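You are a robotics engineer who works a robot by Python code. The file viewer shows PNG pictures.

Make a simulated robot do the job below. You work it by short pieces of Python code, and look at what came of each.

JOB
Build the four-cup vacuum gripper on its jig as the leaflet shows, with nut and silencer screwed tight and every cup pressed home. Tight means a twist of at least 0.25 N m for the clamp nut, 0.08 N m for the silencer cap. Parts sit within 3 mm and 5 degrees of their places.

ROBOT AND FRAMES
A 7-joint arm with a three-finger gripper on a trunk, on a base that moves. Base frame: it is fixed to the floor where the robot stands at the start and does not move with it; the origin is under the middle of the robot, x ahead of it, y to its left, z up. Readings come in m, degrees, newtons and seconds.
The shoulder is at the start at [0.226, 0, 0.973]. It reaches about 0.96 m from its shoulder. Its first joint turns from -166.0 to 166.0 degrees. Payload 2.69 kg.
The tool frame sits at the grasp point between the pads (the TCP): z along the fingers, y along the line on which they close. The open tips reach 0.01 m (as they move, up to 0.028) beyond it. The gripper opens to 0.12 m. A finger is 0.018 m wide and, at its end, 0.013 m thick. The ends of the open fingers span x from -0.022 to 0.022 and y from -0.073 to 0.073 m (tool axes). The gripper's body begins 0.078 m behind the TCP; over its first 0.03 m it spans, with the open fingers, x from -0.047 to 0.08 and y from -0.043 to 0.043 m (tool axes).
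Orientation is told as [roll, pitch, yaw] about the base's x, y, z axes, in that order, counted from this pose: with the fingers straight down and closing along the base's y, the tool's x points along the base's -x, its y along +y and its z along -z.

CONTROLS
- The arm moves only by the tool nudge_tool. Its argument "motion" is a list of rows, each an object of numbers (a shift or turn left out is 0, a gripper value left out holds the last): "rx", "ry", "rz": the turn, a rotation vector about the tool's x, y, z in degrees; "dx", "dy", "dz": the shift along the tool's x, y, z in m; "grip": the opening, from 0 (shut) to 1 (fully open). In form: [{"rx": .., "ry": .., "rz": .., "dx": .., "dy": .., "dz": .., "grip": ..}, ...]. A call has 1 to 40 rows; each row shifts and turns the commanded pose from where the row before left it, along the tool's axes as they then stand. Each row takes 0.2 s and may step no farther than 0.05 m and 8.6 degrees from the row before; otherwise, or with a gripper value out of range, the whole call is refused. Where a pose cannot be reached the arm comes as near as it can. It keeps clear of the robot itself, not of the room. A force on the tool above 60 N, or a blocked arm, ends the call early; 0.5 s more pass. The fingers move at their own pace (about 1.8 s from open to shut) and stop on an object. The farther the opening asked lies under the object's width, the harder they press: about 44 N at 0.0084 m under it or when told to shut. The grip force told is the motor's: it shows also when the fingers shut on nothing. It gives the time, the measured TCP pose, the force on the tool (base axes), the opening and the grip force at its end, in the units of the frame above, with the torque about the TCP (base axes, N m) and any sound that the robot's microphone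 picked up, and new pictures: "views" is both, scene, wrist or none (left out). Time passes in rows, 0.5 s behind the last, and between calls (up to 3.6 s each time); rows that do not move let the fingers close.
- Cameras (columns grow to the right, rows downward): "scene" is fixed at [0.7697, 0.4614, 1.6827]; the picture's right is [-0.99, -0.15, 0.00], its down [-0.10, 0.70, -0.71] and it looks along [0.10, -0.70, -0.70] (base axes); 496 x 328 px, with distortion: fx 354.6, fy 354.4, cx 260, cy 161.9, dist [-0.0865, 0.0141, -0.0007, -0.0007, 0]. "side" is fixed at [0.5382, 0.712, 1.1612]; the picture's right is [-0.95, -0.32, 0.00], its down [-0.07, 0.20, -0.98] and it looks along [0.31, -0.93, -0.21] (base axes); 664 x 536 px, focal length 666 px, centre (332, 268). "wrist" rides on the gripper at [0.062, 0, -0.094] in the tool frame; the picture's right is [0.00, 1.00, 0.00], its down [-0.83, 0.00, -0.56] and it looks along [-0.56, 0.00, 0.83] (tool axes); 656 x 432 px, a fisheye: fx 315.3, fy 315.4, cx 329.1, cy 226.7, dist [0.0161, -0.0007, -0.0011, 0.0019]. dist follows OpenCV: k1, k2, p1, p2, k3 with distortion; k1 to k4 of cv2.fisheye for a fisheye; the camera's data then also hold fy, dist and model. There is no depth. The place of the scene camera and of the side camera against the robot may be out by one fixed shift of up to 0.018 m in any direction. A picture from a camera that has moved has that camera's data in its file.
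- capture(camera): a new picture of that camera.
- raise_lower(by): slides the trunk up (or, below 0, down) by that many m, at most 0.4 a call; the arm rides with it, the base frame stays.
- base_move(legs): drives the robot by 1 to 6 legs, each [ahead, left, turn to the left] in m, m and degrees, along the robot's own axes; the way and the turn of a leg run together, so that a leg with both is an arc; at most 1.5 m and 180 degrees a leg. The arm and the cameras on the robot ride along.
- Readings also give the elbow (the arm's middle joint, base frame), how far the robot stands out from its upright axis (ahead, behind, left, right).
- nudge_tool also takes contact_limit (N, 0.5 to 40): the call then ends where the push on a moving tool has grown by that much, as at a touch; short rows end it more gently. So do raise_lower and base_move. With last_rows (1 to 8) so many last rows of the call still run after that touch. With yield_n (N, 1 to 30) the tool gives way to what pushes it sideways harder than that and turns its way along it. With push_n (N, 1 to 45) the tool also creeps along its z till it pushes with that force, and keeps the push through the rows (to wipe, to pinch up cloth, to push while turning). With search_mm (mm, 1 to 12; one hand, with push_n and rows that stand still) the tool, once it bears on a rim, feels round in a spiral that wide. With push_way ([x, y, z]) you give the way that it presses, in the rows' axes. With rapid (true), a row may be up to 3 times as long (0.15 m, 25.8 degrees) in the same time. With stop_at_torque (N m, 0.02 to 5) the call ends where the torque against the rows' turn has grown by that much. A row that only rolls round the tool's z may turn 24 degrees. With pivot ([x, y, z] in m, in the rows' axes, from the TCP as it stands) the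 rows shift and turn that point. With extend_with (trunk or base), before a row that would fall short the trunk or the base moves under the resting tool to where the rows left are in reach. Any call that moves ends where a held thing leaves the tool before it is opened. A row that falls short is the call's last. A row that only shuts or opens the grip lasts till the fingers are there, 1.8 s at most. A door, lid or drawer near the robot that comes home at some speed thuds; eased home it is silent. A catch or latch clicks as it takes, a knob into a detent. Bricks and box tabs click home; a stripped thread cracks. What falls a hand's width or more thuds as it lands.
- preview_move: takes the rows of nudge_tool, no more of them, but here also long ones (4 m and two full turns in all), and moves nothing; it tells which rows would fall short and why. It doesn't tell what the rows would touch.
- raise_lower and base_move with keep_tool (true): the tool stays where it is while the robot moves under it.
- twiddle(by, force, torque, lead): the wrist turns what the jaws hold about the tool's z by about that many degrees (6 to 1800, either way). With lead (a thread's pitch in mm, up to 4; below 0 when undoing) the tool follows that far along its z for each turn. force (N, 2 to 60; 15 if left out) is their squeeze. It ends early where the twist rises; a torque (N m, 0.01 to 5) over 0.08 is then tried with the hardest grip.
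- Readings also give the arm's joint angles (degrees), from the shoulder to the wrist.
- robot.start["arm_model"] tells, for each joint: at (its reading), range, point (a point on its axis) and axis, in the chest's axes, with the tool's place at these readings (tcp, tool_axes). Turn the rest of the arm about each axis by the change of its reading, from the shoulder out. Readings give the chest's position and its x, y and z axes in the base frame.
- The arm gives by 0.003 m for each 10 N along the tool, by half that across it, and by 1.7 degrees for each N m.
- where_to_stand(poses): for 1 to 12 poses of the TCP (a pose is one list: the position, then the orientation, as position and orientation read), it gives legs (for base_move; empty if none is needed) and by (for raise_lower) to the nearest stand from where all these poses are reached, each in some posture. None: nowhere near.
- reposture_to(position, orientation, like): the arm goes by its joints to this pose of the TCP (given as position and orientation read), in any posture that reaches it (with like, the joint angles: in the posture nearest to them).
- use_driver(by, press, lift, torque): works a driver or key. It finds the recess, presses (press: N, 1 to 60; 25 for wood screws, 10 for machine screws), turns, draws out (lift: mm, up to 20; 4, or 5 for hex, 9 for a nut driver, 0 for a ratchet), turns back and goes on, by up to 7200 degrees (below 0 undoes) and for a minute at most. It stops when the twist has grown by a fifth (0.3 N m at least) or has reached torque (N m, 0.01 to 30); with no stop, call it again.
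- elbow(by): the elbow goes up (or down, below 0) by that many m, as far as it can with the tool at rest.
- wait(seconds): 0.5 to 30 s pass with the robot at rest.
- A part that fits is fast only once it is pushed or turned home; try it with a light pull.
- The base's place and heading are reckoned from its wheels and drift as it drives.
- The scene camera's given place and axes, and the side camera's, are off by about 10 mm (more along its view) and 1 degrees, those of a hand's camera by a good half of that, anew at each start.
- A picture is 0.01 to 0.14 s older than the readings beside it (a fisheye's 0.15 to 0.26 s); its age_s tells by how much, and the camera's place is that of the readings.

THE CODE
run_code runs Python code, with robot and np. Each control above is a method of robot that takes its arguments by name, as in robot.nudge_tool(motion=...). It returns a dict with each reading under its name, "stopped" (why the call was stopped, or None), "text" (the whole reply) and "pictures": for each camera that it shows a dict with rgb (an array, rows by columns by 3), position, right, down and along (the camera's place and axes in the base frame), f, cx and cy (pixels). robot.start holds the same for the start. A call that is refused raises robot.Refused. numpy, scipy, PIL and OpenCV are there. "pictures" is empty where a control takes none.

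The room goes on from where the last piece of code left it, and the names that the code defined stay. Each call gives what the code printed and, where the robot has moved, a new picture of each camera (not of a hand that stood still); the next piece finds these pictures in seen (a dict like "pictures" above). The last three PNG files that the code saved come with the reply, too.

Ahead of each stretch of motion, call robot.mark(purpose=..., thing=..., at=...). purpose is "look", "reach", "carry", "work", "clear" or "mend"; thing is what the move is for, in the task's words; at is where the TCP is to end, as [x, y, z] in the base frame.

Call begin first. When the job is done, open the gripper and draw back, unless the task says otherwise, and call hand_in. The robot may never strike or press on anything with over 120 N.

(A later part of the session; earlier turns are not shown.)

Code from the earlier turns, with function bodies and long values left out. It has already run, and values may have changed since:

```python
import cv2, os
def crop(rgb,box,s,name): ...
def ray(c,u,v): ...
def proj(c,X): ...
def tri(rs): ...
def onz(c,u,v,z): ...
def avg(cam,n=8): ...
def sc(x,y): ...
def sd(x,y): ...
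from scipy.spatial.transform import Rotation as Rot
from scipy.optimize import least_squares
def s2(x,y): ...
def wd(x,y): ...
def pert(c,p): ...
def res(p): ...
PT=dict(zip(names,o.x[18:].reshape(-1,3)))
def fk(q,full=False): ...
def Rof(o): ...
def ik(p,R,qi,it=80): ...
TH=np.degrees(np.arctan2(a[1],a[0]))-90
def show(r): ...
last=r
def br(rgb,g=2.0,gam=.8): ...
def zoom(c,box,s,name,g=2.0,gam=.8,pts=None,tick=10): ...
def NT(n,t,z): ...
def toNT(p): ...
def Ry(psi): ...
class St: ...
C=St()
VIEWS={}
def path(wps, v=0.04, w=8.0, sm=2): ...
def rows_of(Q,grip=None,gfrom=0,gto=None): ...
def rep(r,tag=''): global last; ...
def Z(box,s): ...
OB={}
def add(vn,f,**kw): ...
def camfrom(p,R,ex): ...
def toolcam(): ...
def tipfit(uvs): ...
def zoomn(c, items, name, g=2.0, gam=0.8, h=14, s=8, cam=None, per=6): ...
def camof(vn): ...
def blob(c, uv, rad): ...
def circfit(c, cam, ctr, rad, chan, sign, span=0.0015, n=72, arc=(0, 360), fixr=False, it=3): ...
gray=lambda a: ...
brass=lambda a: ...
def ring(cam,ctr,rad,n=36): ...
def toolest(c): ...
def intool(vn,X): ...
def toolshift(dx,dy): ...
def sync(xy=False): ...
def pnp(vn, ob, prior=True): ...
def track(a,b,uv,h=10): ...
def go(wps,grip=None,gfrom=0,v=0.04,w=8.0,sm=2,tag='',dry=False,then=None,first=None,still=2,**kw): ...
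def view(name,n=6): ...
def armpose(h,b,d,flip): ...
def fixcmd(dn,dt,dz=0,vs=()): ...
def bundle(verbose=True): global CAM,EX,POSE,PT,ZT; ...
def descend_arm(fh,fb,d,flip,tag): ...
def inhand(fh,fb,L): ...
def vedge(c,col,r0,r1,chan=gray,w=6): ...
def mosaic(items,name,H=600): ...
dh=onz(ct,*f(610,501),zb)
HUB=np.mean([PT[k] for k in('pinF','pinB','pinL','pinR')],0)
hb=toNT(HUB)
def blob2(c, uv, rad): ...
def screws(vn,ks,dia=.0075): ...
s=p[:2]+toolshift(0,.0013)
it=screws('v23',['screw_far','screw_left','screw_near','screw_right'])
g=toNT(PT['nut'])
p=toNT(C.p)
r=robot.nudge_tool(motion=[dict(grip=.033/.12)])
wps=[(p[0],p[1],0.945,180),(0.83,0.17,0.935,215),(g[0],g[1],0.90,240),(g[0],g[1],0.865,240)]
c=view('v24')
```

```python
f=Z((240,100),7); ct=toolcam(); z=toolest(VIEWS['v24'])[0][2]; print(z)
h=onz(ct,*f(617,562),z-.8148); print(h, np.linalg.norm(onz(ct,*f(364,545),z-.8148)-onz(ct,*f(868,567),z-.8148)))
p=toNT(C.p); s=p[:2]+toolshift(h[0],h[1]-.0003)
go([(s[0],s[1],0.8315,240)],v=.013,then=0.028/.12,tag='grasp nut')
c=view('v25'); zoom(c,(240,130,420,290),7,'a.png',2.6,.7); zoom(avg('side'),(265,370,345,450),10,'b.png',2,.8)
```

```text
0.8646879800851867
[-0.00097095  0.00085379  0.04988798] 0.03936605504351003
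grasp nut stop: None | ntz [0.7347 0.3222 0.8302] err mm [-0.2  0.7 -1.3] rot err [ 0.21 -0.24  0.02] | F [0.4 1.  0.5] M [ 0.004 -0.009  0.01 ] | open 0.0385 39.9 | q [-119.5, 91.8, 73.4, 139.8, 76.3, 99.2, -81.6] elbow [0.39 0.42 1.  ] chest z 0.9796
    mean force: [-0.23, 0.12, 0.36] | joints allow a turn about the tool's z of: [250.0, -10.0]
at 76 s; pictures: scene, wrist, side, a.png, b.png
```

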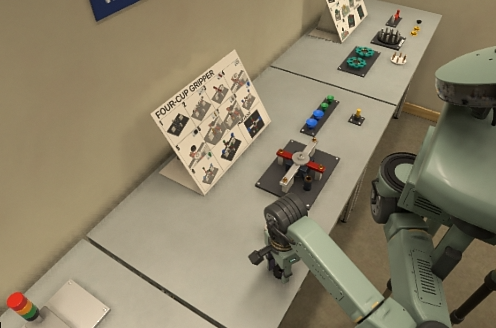

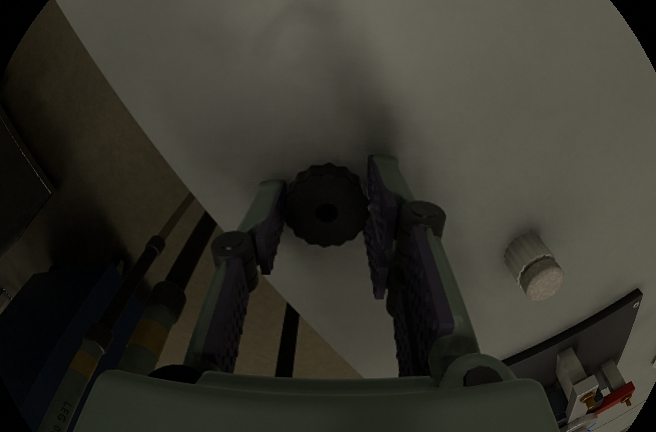

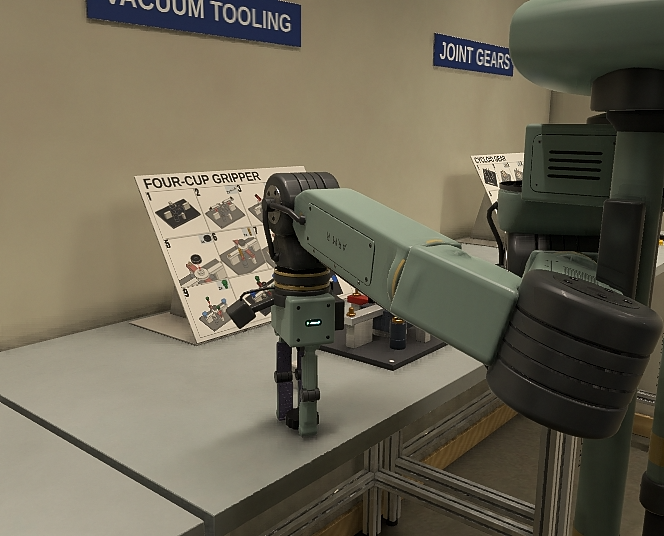

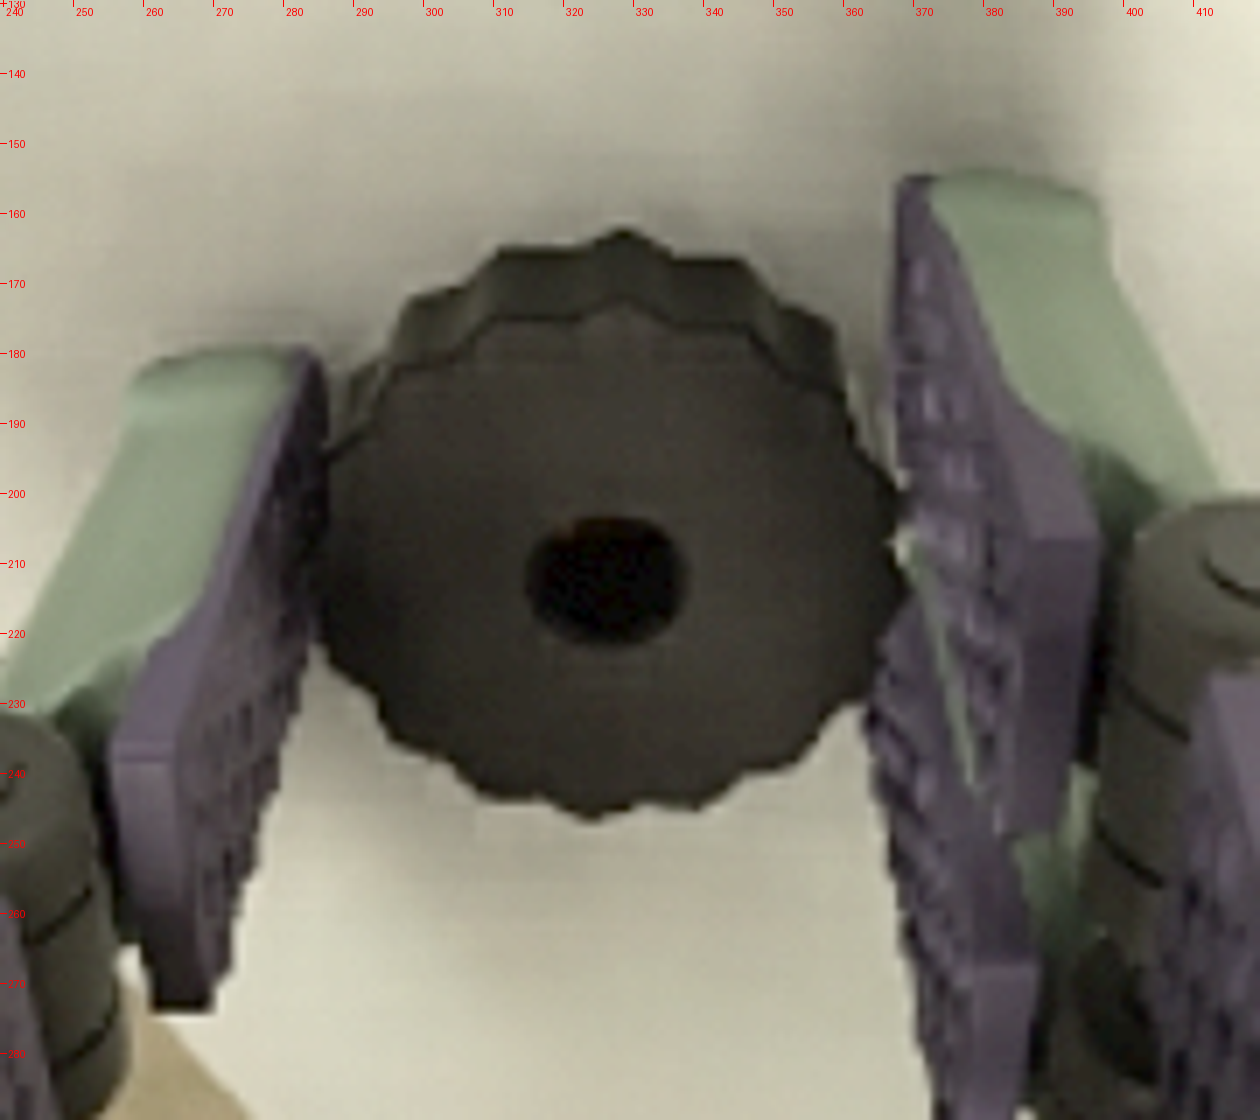

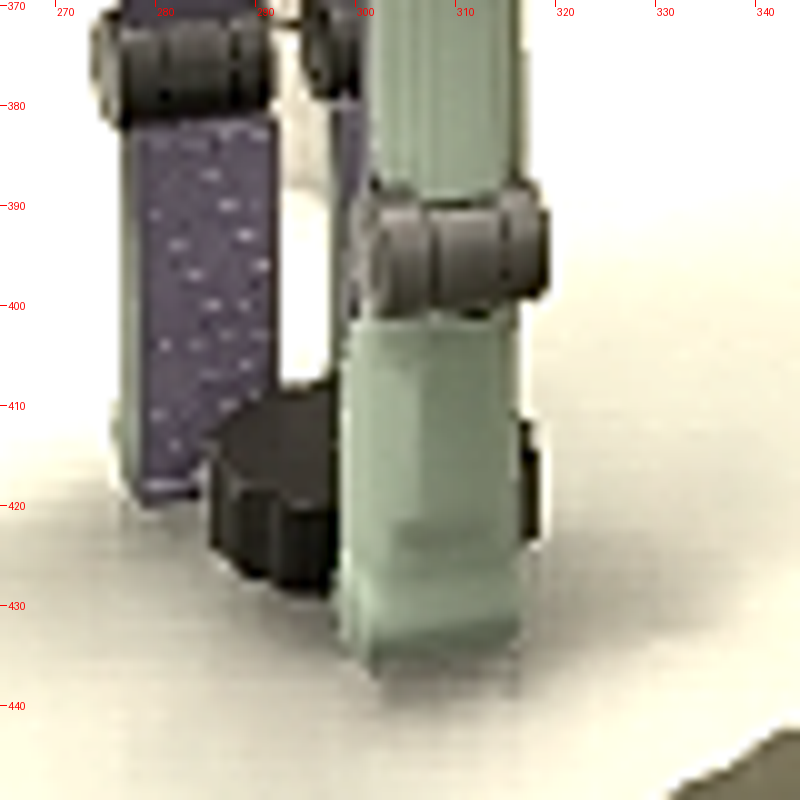

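```python
ct=toolcam(); f=Z((240,130),7); zn=toolest(VIEWS['v25'])[0][2]-.8148; nh=onz(ct,*f(607,580),zn); print(zn,nh, np.linalg.norm(onz(ct,*f(625,300),zn)-onz(ct,*f(592,822),zn)))
p=toNT(C.p); s=hb[:2]
robot.mark(purpose='carry',thing='clamp nut',at=NT(s[0],s[1],0.916).tolist())
wps=[(p[0]+.005,p[1],0.89,240),(0.82,0.18,0.942,240),(s[0],s[1],0.942,255),(s[0],s[1],0.9225,255)]
go(wps,dry=True); go(wps,tag='nut over stud')
c=view('v26'); cam=camof('v26'); it=screws('v26',['screw_far','screw_left','screw_near','screw_right']); zoomn(c,it,'b.png',h=10,s=10)
zoom(c,(240,130,420,290),7,'a.png',2.6,.7); zoom(avg('side'),(355,250,430,325),12,'c.png',1.6,.8)
```

```text
0.015849926823542693 [-0.00114223  0.0006837   0.01584993] 0.039448066261051996
16 every row is in reach
nut over stud stop: None | ntz [ 0.8553 -0.0252  0.9214] err mm [ 0.5 -0.1 -1.1] rot err [-0.08 -0.29  0.22] | F [ 0.8  0.1 -0.2] M [-0.009 -0.004  0.03 ] | open 0.0385 39.0 | q [-51.7, 113.6, 68.8, 127.8, 58.9, 91.0, -155.9] elbow [0.77 0.32 1.14] chest z 0.977
    mean force: [-0.12, -0.05, -0.31] | joints allow a turn about the tool's z of: [340.0, -20.0]
screw_far [451.8 242.9] [-0.2  0.4]; screw_left [410.5 -43.7] [-1.3  0.9]; screw_near [164.9  31.6] [-0.5  1. ]; screw_right [271.7 279.4] [-0.7  0.7];
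at 80 s; pictures: scene, wrist, side, b.png, a.png, c.png
```

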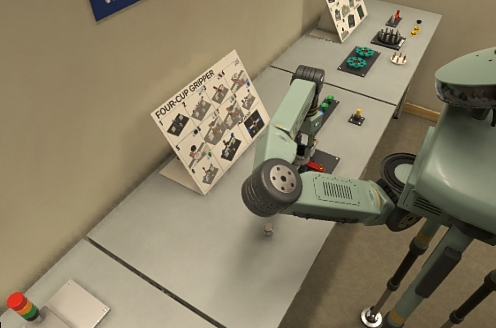

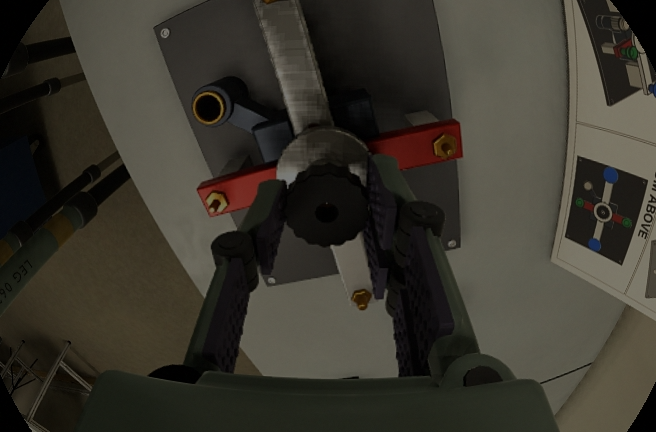

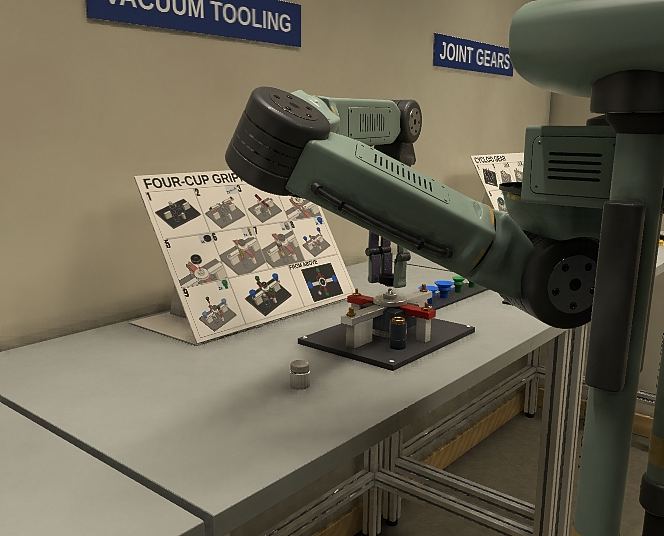

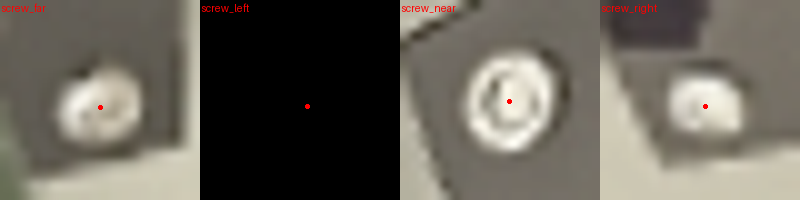

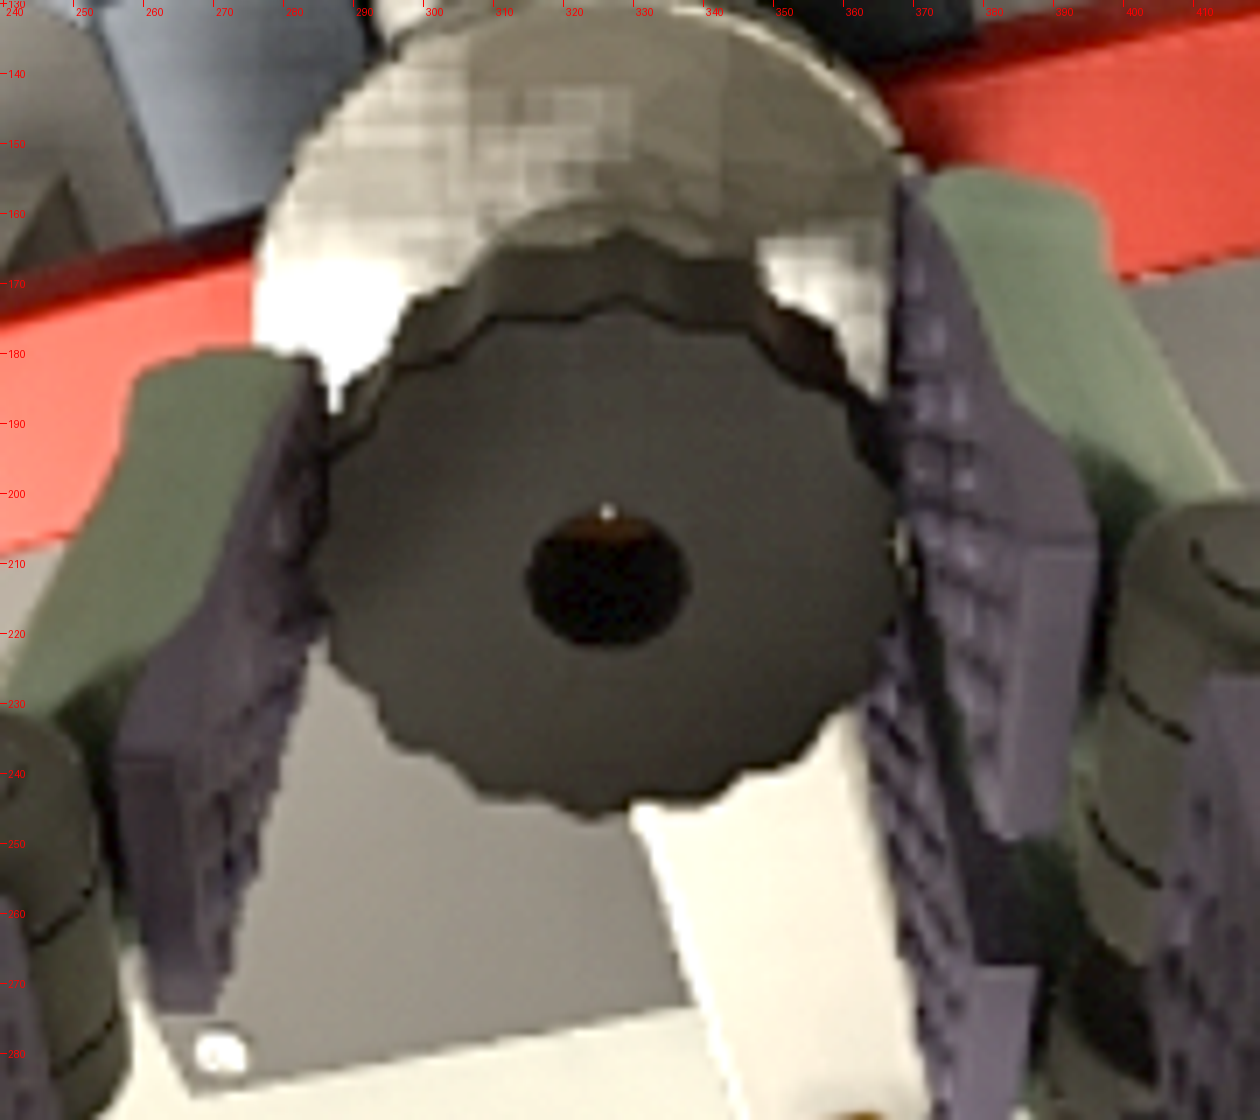

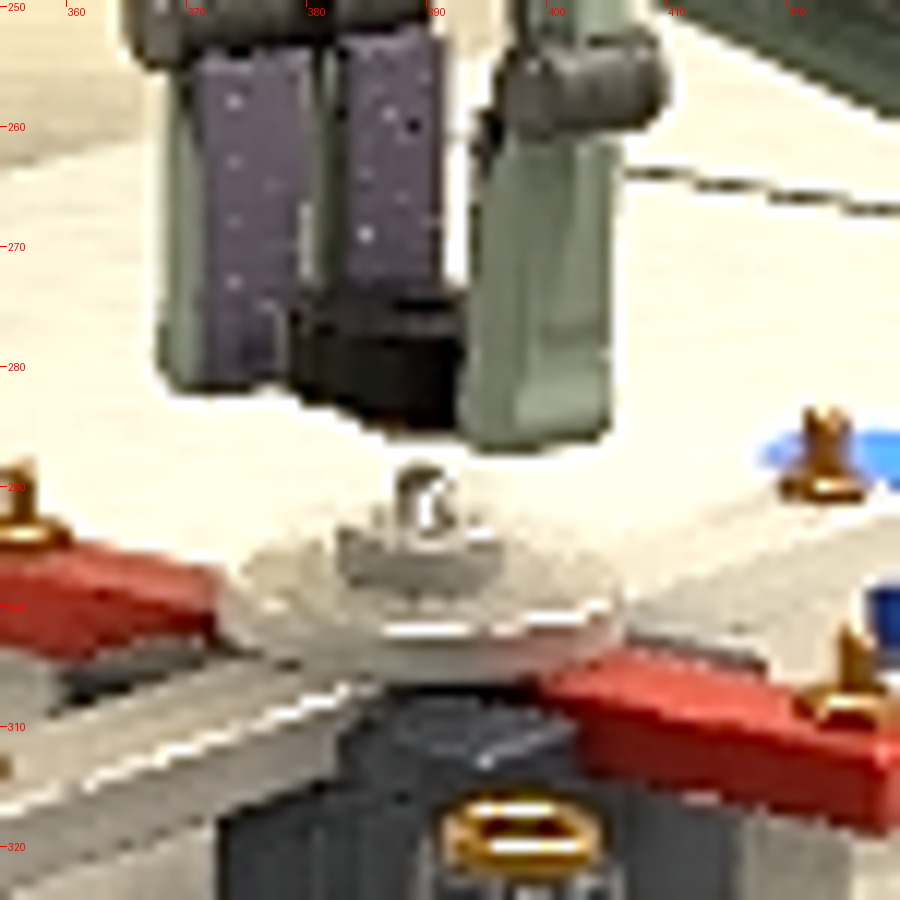

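```python
it.pop('screw_left'); cam=camof('v26')
t,rr,e=circfit(c,cam,PT['tube'],.0075,brass,1,span=.002); print(toNT(t),rr,e); it['tube']=proj(cam,t)[0]
pnp('v26',it); st=intool('v26',HUB); print('stud in tool',st,'nut',nh)
d=(st-nh)[:2]; d[0]-=.0002; print(d); assert np.abs(d).max()<.003
p=toNT(C.p); s=p[:2]+toolshift(*d)
r=go([(s[0],s[1],p[2]-.0015,255),(s[0],s[1],p[2]-.014,255)],v=.0015,sm=1,contact_limit=4,tag='set nut')
if r['stopped']: sync()
c=view('v27'); it=screws('v27',['screw_far','screw_near']); cam=camof('v27'); t,rr,e=circfit(c,cam,PT['tube'],.0075,brass,1,span=.002); it['tube']=proj(cam,t)[0]; pnp('v27',it); print(intool('v27',HUB))
zoom(c,(240,130,420,290),7,'a.png',2.6,.7); zoom(avg('side'),(355,250,430,325),12,'c.png',1.3,.8)
```

```text
[0.79911872 0.02922683 0.85443285] 0.007685835316841055 9.686940551555286e-05
v26 pose-est mm [ 0.5  0.6 -0.1] deg [-0.01 -0.02 -0.03] pose-cmd [ 0.8  0.5 -0.8] res px [-0.2  0.2 -0.1  0.   0.5 -0.1 -0.  -0.1]
stud in tool [-0.00074136 -0.00077961  0.03851827] nut [-0.00114223  0.0006837   0.01584993]
[ 0.00020087 -0.00146331]
set nut stop: stopped in row 8: the force on the tool changed by as much as was asked; the commanded pose now lies on the row's line, as far along as the tool got | ntz [ 0.8544 -0.0245  0.913 ] err mm [ 1.  -0.   4.5] rot err [ 0.02 -0.32  0.22] | F [0.1 0.3 0.2] M [ 0.009 -0.05   0.02 ] | open 0.0385 39.6 | q [-51.8, 113.3, 69.7, 128.7, 59.7, 90.2, -156.1] elbow [0.77 0.33 1.13] chest z 0.977
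    joints allow a turn about the tool's z of: [340.0, -20.0] | stopped in row 8: the force on the tool changed by as much as was asked; the commanded pose now lies on the row's line, as far along as the tool got
screw_far [456.4 249.5] [-1.  -0.2]; screw_near [161.8  32.8] [-1.2  0.8]; 
v27 pose-est mm [ 1.1 -0.   0.3] deg [-0.02  0.   -0.1 ] pose-cmd [1.2 0.6 0.7] res px [-0.   0.1 -0.1  0.1  0.1 -0.1]
[-0.00116254  0.00037645  0.03049724]
at 82 s; pictures: scene, wrist, side, a.png, c.png
```

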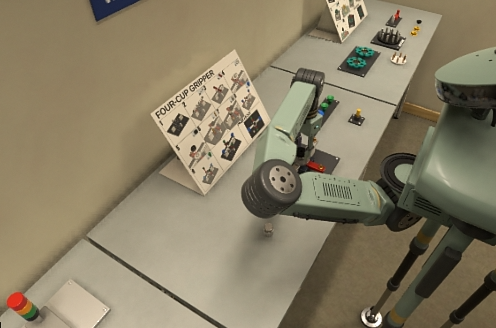

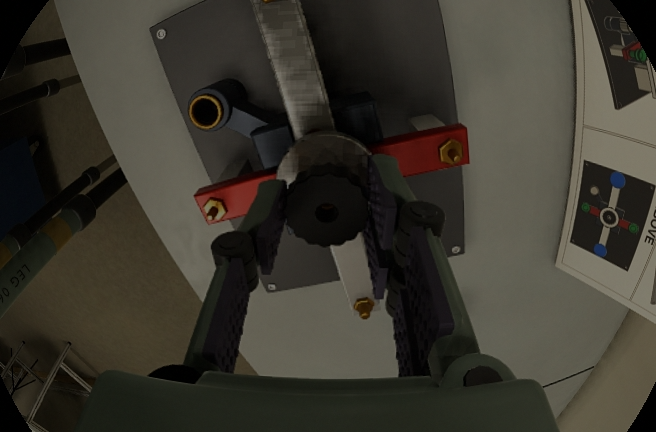

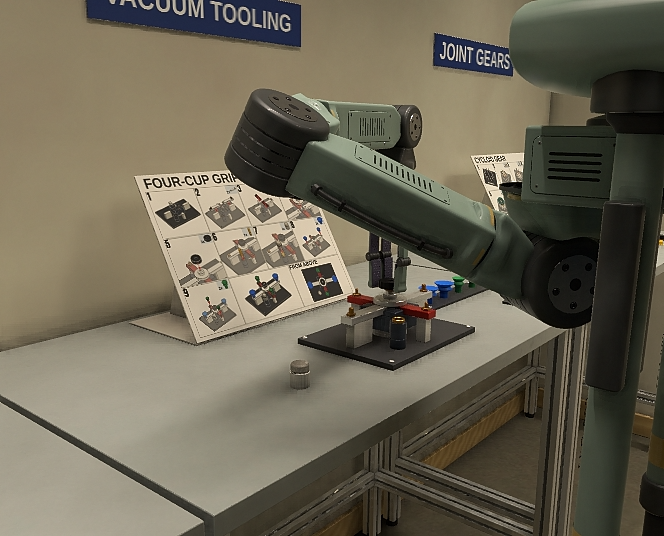

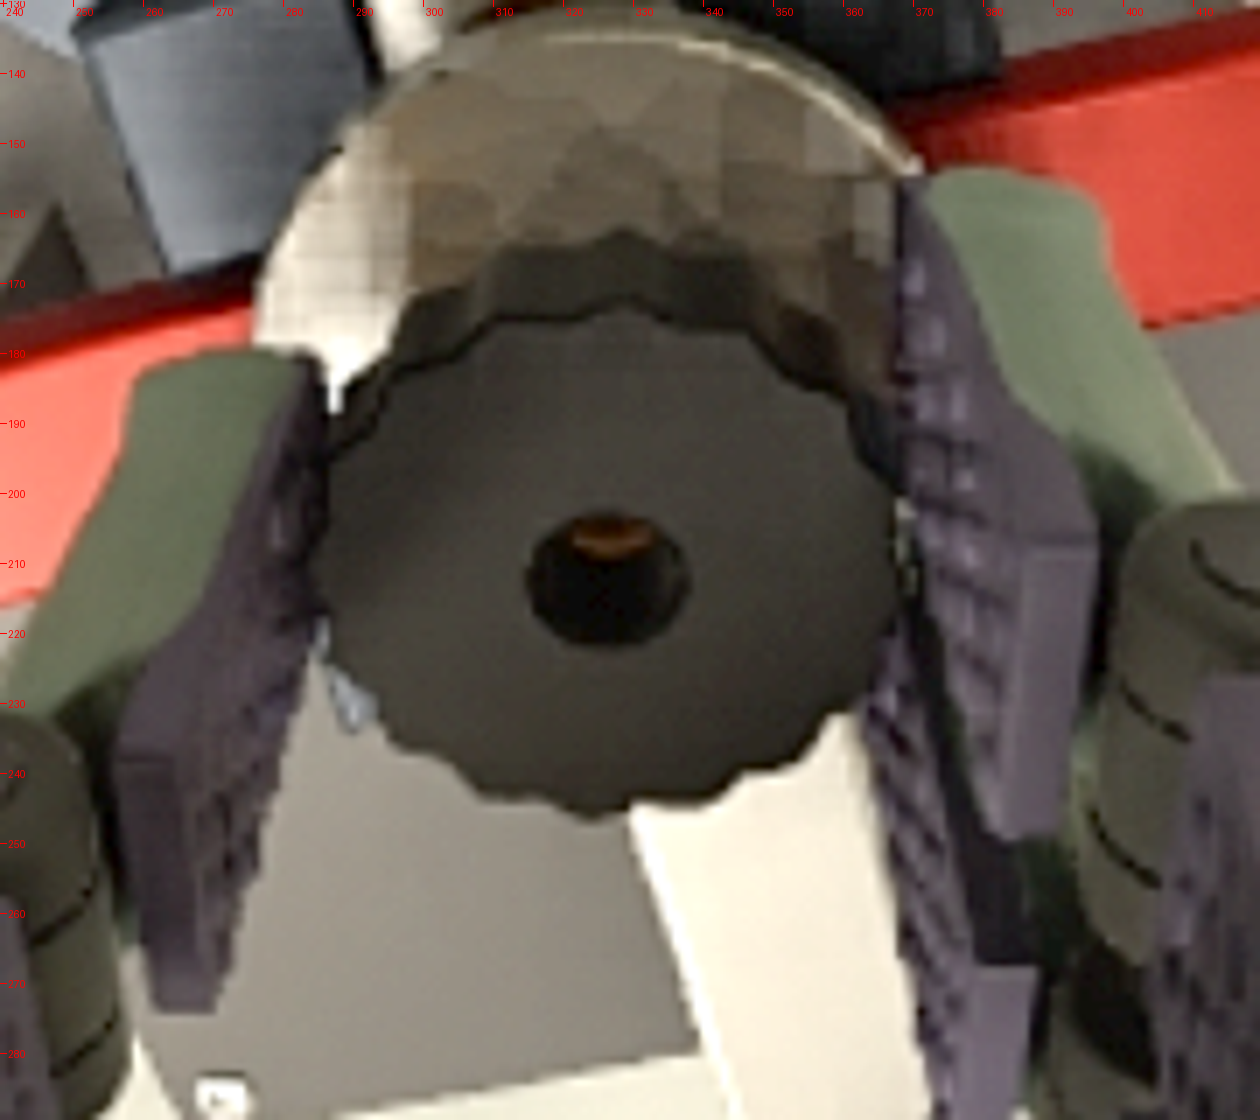

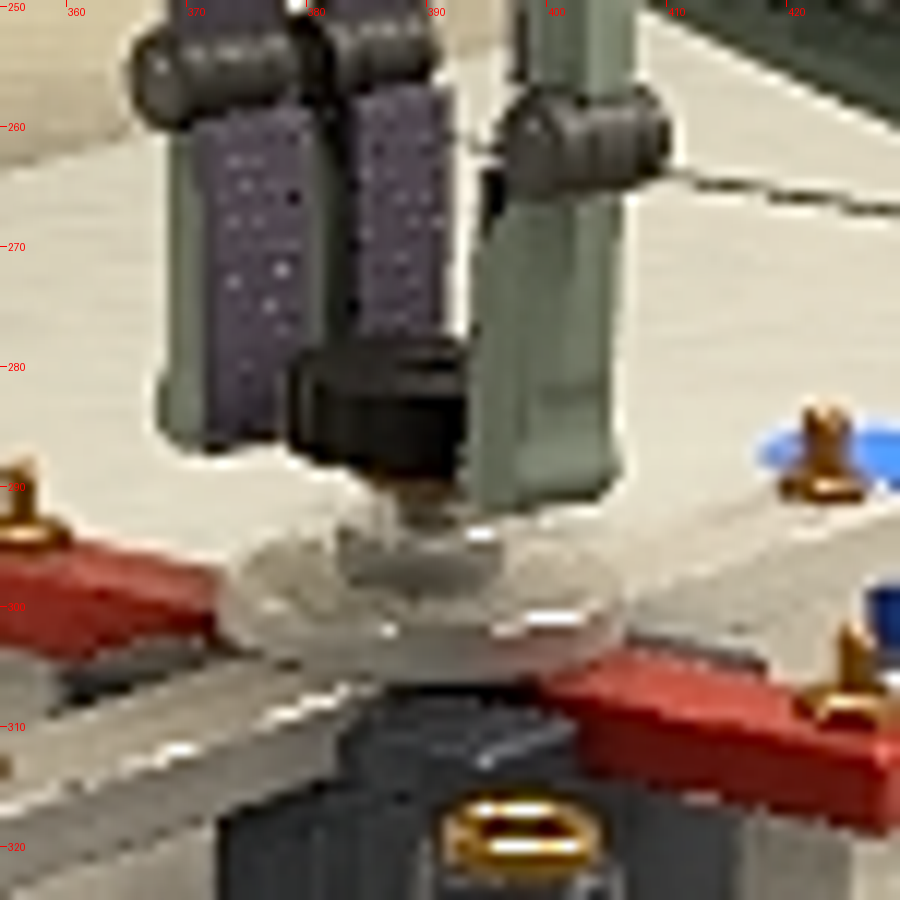

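```python
def turn(steps,pivot,tag='turn',still=0,**kw):
    r=robot.nudge_tool(motion=[dict(rz=float(a)) for a in steps]+[dict(dz=0.)]*still,pivot=[float(pivot[0]),float(pivot[1]),0.],**kw)
    ax=C.p+C.R@np.array([pivot[0],pivot[1],0]); want=C.psi-sum(steps)
    if r['stopped']:
        y=r['orientation'][2]-TH; want=y+360*np.round((C.psi-sum(steps)/2-y)/360)
    C.psi=want; C.R=Ry(want); C.p=ax-C.R@np.array([pivot[0],pivot[1],0]); C.p[2]=r['position'][2]
    rep(r,tag); print('psi',round(C.psi,1)); return r
robot.mark(purpose='work',thing='clamp nut',at=NT(hb[0],hb[1],0.909).tolist())
piv=(-.0011,.0005)
turn([6,10]+[14]*16,piv,push_n=5,stop_at_torque=0.15)
c=view('v28'); zoom(c,(240,130,420,290),7,'a.png',2.6,.7); zoom(avg('side'),(355,250,430,325),12,'c.png',1.3,.8)
```

```text
turn stop: None | ntz [ 0.8537 -0.0268  0.9136] err mm [ 1.  -0.4  0. ] rot err [ 0.08 -0.29  0.22] | F [2.5 2.7 5.4] M [0.052 0.031 0.06 ] | open 0.0385 39.0 | q [-38.7, 87.1, 57.9, 128.7, 71.1, 116.5, 71.2] elbow [0.84 0.29 0.98] chest z 0.9771
    joints allow a turn about the tool's z of: [100.0, -260.0]
psi 15.0
at 86 s; pictures: scene, wrist, side, a.png, c.png
```

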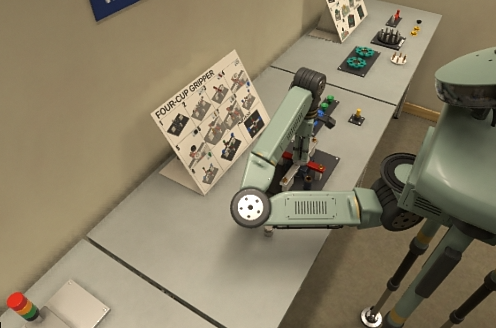

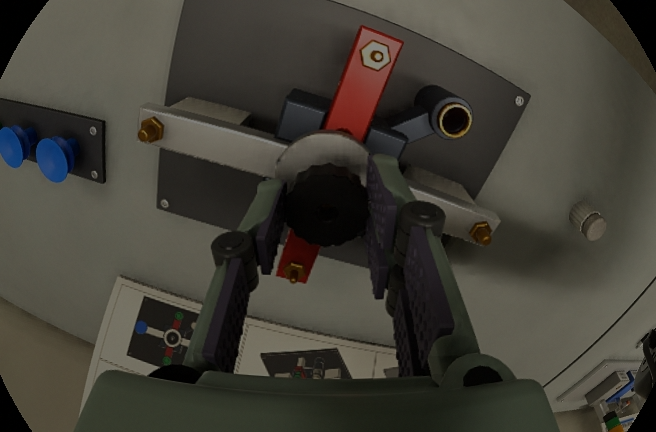

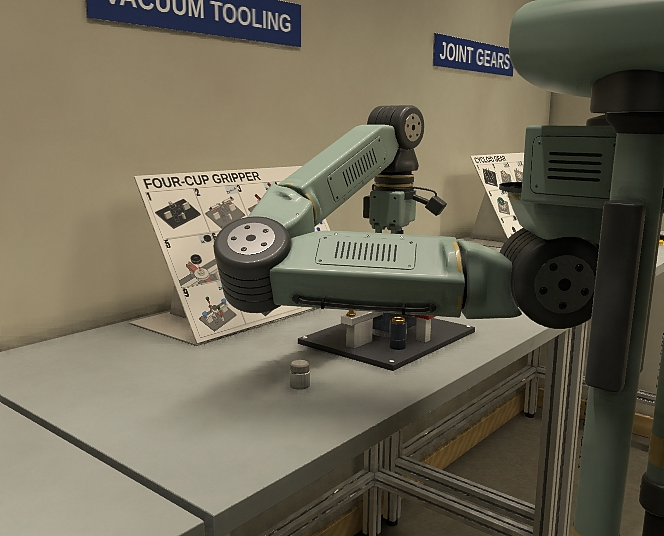

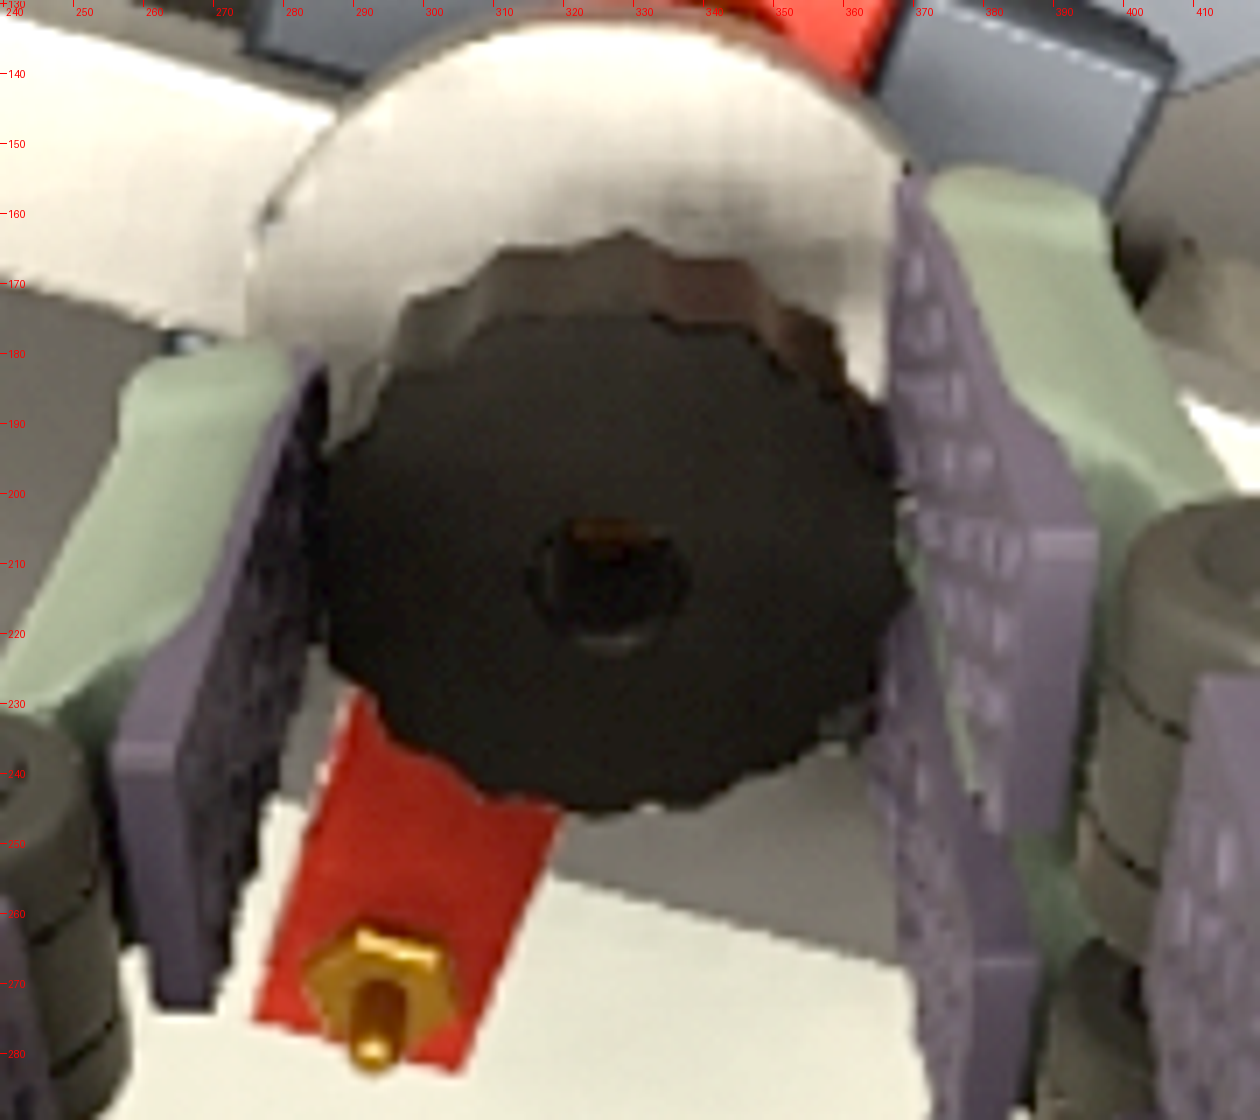

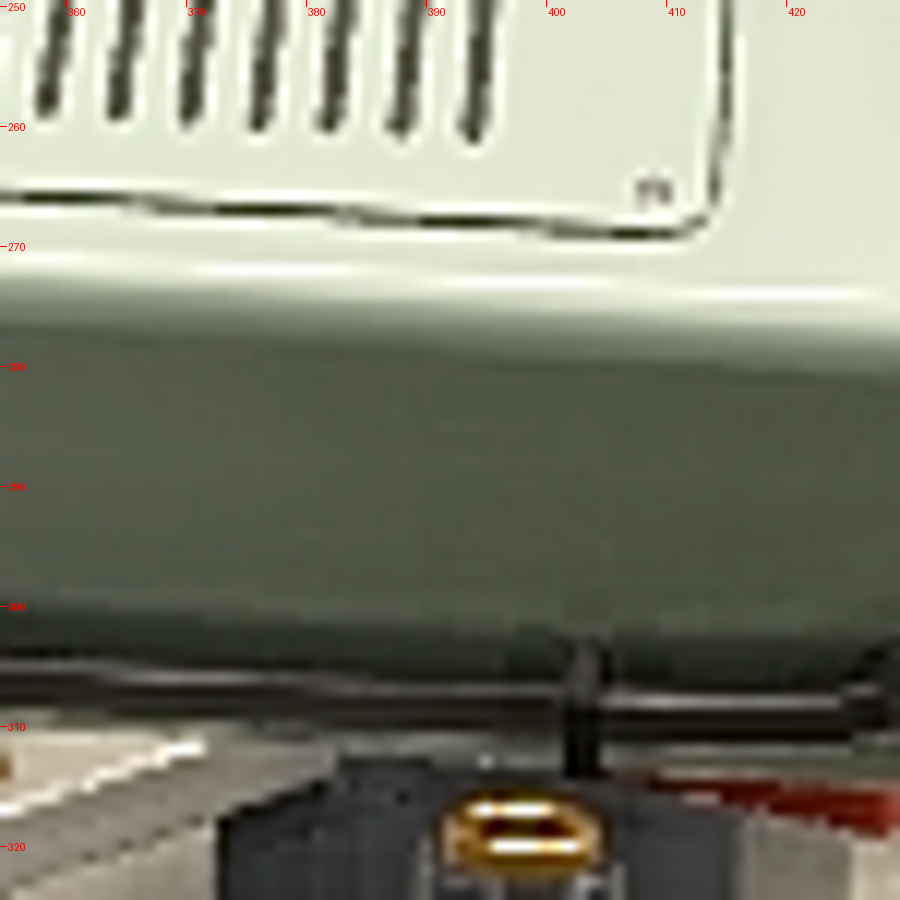

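```python
def jigpose(vn,ks,tube=True):
    c=VIEWS[vn]; it=screws(vn,ks)
    if tube:
        cam=camof(vn); t,rr,e=circfit(c,cam,PT['tube'],.0075,brass,1,span=.002); it['tube']=proj(cam,t)[0]
    zoomn(c,it,'b.png',h=10,s=10); pnp(vn,it); print('TCP',toNT(POSE[vn][0]).round(4),'stud in tool',intool(vn,HUB).round(4))
jigpose('v28',['screw_near','screw_far','rack1','rack2'])
c=VIEWS['v28']; print(toolest(c)[0][2],c['position'][2]-.0943,VIEWS['v27']['position'][2]-.0943)
for v in('v27','v28'):
    t,rr,e=circfit(VIEWS[v],toolcam(),[-.001,0.0005,.9134-.868],.0275,gray,0,span=.002,arc=(-50,50),fixr=True); print(v,t,rr,e)
```

```text
screw_near [517.3  89.2] [ 3.9 -4. ]; screw_far [171.  212.2] [-0.7  3. ]; rack1 [ 96.2 144.7] [2.6 0.3]; rack2 [100.3 187.7] [-2.9 -2.9]; 
v28 pose-est mm [-1.8 -0.7 -3.1] deg [-0.29 -0.14  0.62] pose-cmd [-1.1 -0.9 -3.3] res px [-0.5  9.7 -0.1 -1.2 -3.4  0.1  2.   3.5  0.4 -1. ]
TCP [ 0.8515 -0.0273  0.9103] stud in tool [-0.0036  0.0015  0.0271]
0.9133982214516673 0.9128000000000001 0.9143999999999999
v27 [-0.00089523  0.00091302  0.0454    ] 0.027500038673523044 0.00022179240600375683
v28 [-0.00054417 -0.0001884   0.0454    ] 0.027500014079755487 8.701376341345782e-05
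at 86 s; pictures: b.png
```

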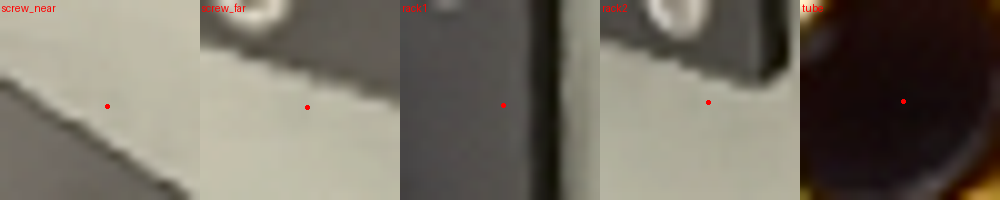

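```python
def forget(vn):
    for k in OB: OB[k].pop(vn,None)
    CAM.pop(vn,None);POSE.pop(vn,None)
forget('v28')
def loosepose(vn,ob):
    p0,R0_=toolest(VIEWS[vn]); ks=list(ob); X=np.array([PT[k] for k in ks]); U=np.array([ob[k] for k in ks])
    def res(d): return np.r_[((proj(camfrom(p0+d[:3],Rot.from_rotvec(d[3:]).as_matrix()@R0_,EX),X)-U)/.35).ravel(),d[:3]/.005,d[3:]/np.array([.003,.003,1])]
    s=least_squares(res,np.zeros(6),x_scale=.001); d=s.x
    POSE[vn]=(p0+d[:3],Rot.from_rotvec(d[3:]).as_matrix()@R0_); CAM[vn]=camfrom(*POSE[vn],EX)
    print(vn,np.degrees(toNT(d[3:])).round(2),(s.fun[:-6]*.35).round(1),'TCP',toNT(POSE[vn][0]).round(4),'stud in tool',intool(vn,HUB).round(4))
c=VIEWS['v28']
it={k:blob2(c,uv,r_) for k,uv,r_ in[('screw_near',(519,101),4.5),('screw_far',(165,204),4),('rack1',(93,131),3.7),('rack2',(94,175),3.5)]}
loosepose('v28',it); t,rr,e=circfit(c,CAM['v28'],PT['tube'],.0075,brass,1,span=.002); it['tube']=proj(CAM['v28'],t)[0]; loosepose('v28',it); zoomn(c,it,'b.png',h=10,s=10)
```

```text
v28 [-0.05 -0.01  3.68] [-0.   0.   0.1 -0.1 -0.1 -0.2 -0.   0.3] TCP [ 0.8539 -0.0259  0.9126] stud in tool [-0.001   0.0006  0.0294]
v28 [-0.04 -0.05  3.69] [-0.   0.1  0.1 -0.1 -0.1 -0.2 -0.   0.3 -0.  -0.1] TCP [ 0.8538 -0.026   0.9126] stud in tool [-0.0011  0.0006  0.0294]
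at 86 s; pictures: b.png
```

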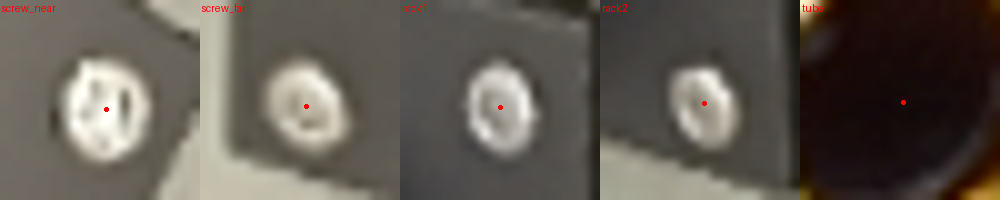

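```python
r=robot.nudge_tool(motion=[dict(grip=.046/.12,dz=-.0008),dict(dx=-.0008,dy=0.0001)]); C.p=C.p+C.R@np.array([-.0008,.0001,0]); C.g=.046/.12; rep(r,'ease')
r=robot.twiddle(by=1440,force=15,torque=0.4,lead=1.25); rep(r,'twiddle'); print(r['text'])
```

```text
ease stop: None | ntz [ 0.8543 -0.0265  0.9119] err mm [ 0.9 -0.3 -1.7] rot err [ 0.15 -0.17  0.02] | F [0.2 0.6 0.5] M [-0.002  0.032 -0.03 ] | open 0.0464 0.1 | q [-40.1, 89.5, 59.2, 128.7, 70.2, 114.0, 72.4] elbow [0.84 0.3  0.99] chest z 0.9754
    joints allow a turn about the tool's z of: [100.0, -260.0]
twiddle stop: None | ntz [ 0.8553 -0.0256  0.9066] err mm [ 2.   0.5 -7. ] rot err [ -0.29  -0.1  -80.18] | F [ 0.9  1.3 -0.2] M [-0.028 -0.011 -0.01 ] | open 0.0571 0.0 | q [-39.5, 87.3, 58.8, 128.9, 71.3, 115.3, 152.3] elbow [0.84 0.3  0.98] chest z 0.9755
    mean force: [0.14, 0.07, 0.13] | fingers rolled: 980.0 | strokes: 6
clock: 145.7
position: [0.7851, -0.3404, 0.9066]
orientation: [-0.2, -0.2, -86.9]
ft_force: [1.3, 0.9, -0.2]
mean force: [0.14, 0.07, 0.13]
ft_torque: [-0.03, 0.0, -0.01]
opening: 0.0571
grip_force: 0.0
joint angles: [-39.5, 87.3, 58.8, 128.9, 71.3, 115.3, 152.3]
elbow: [0.886, -0.0344, 0.9782]
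trunk travel left (down, up): [-0.548, 0.065]
robot x, y, heading: [0.3244, -0.0339, -21.7]
stands out: [0.609, 0.306, 0.306, 0.306]
chest position: [0.4421, -0.0809, 0.9755]
chest axes: [[0.9293, -0.3693, 0.0], [0.3693, 0.9293, 0.0], [0.0, 0.0, 1.0]]
fingers rolled: 980.0
strokes: 6
at 146 s; pictures: scene, wrist, side
```

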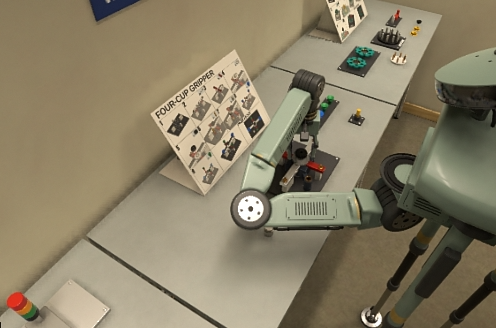

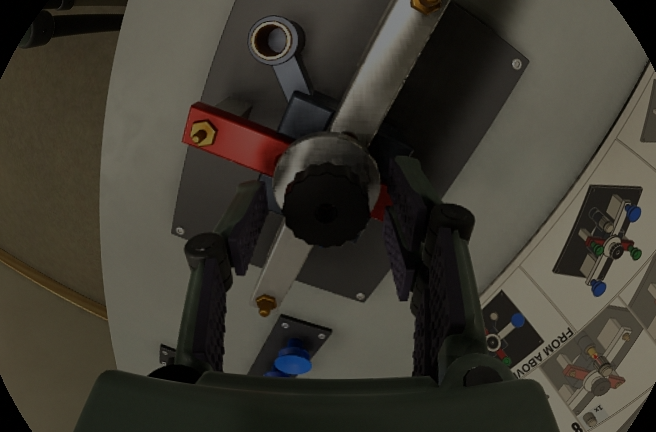

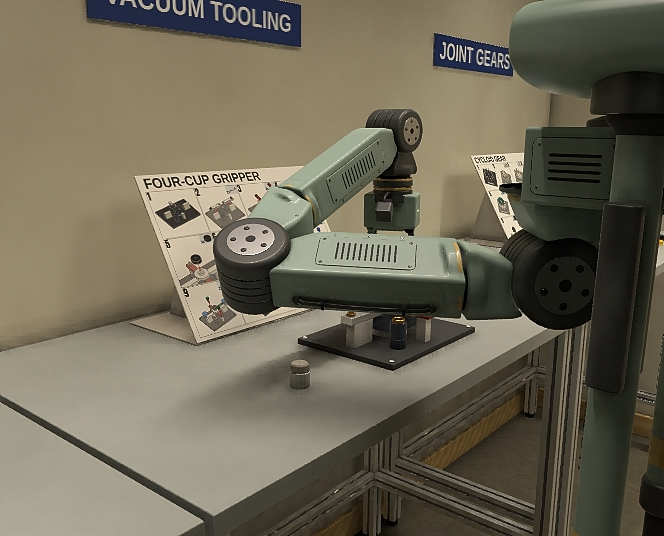

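```python
def resync():
    C.p=np.array(last['position']); y=last['orientation'][2]-TH; q7=last['joint angles'][6]
    est=180+np.degrees(np.arctan2(*(toNT(C.p)-toNT(last['elbow']))[1::-1]))-q7
    C.psi=y+360*np.round((est-y)/360); C.R=Ry(C.psi); print('psi',C.psi)
resync(); c=view('v29'); jigpose('v29',['screw_left','screw_far','screw_right'])
zoom(c,(240,130,420,290),7,'a.png',3,.7)
```

```text
psi -65.17607164793814
screw_left [515.5  63.8] [ 0.8 -0.2]; screw_far [359.  296.2] [ 1.  -0.5]; screw_right [178.3 230.9] [ 1.3 -0.5]; 
v29 pose-est mm [-0.9 -0.2  0.6] deg [-0.06 -0.   -0.04] pose-cmd [-0.9  0.1  0.5] res px [-0.1  0.3  0.1 -0.   0.1  0.2 -0.1 -0.4]
TCP [ 0.8545 -0.0255  0.9071] stud in tool [0.0004 0.0005 0.0239]
at 146 s; pictures: b.png, a.png
```

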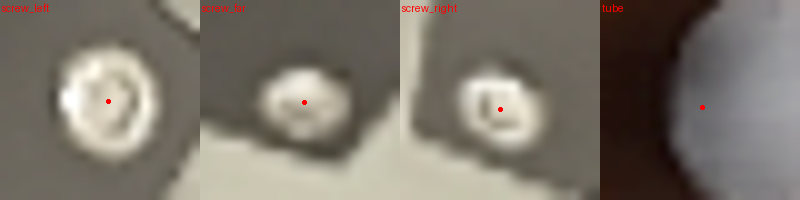

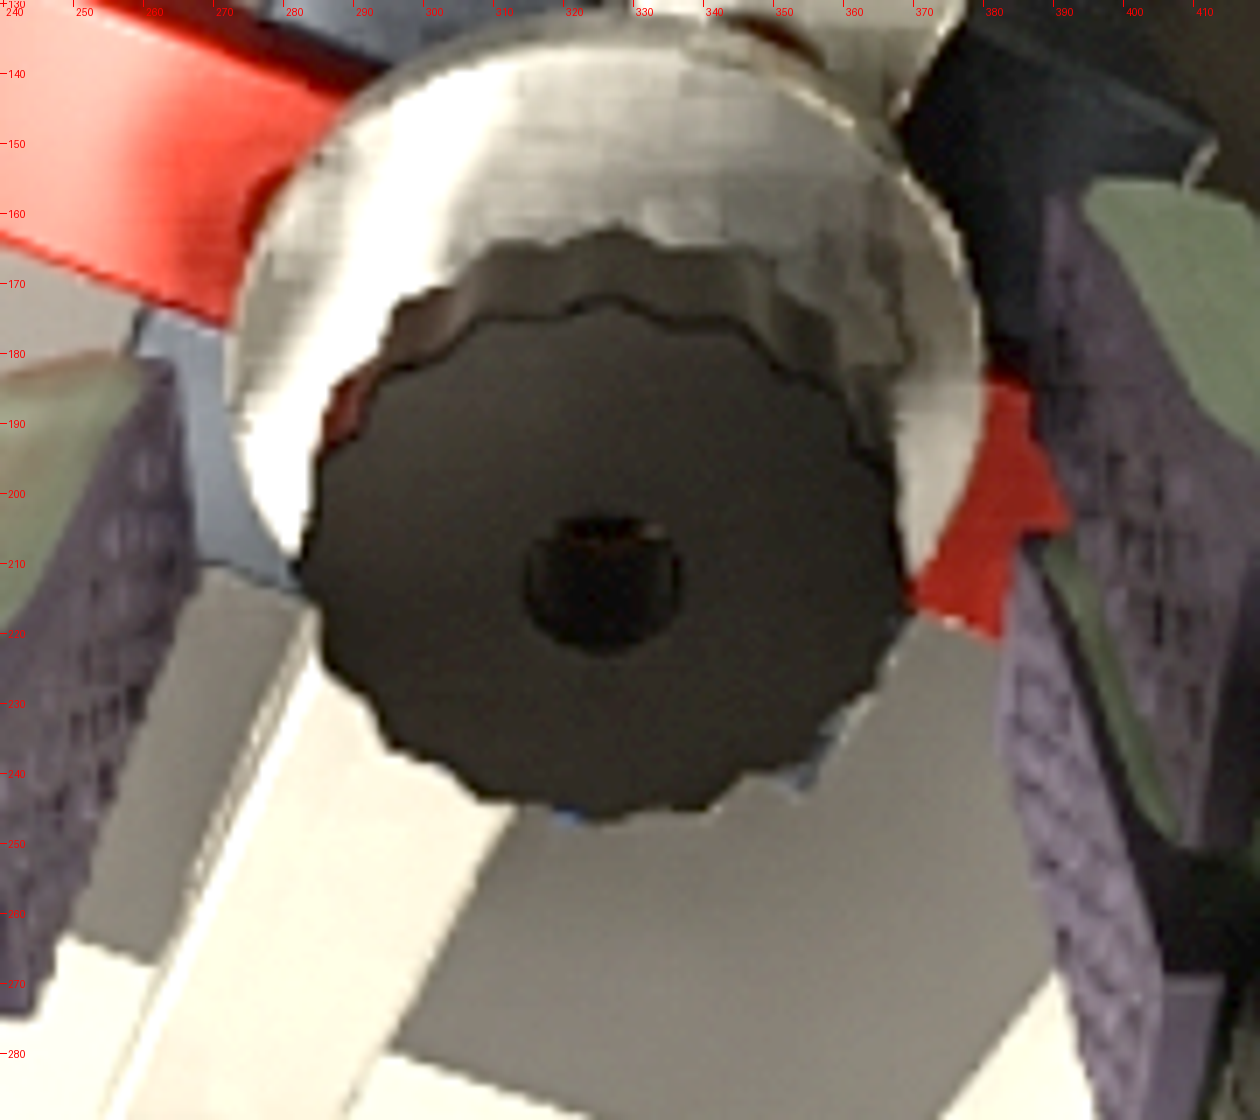

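```python
r=robot.twiddle(by=720,force=15,torque=0.4,lead=1.25); rep(r,'twiddle'); resync()
c=view('v30'); zoom(c,(240,130,420,290),7,'a.png',3,.7)
```

```text
twiddle stop: the twist at the wrist rose to the torque asked for | ntz [ 0.8556 -0.0258  0.907 ] err mm [ 0.3 -0.2  0.4] rot err [  1.09   0.28 159.1 ] | F [-0.4  0.8  0.2] M [ 0.007 -0.019  0.01 ] | open 0.0571 0.0 | q [-50.5, 110.5, 70.0, 128.5, 61.0, 91.9, 4.0] elbow [0.78 0.32 1.11] chest z 0.9755
    mean force: [0.12, -0.3, 0.02] | fingers rolled: 233.0 | strokes: 4 | stopped: the twist at the wrist rose to the torque asked for
psi 93.92392835206186
at 178 s; pictures: scene, wrist, side, a.png
```

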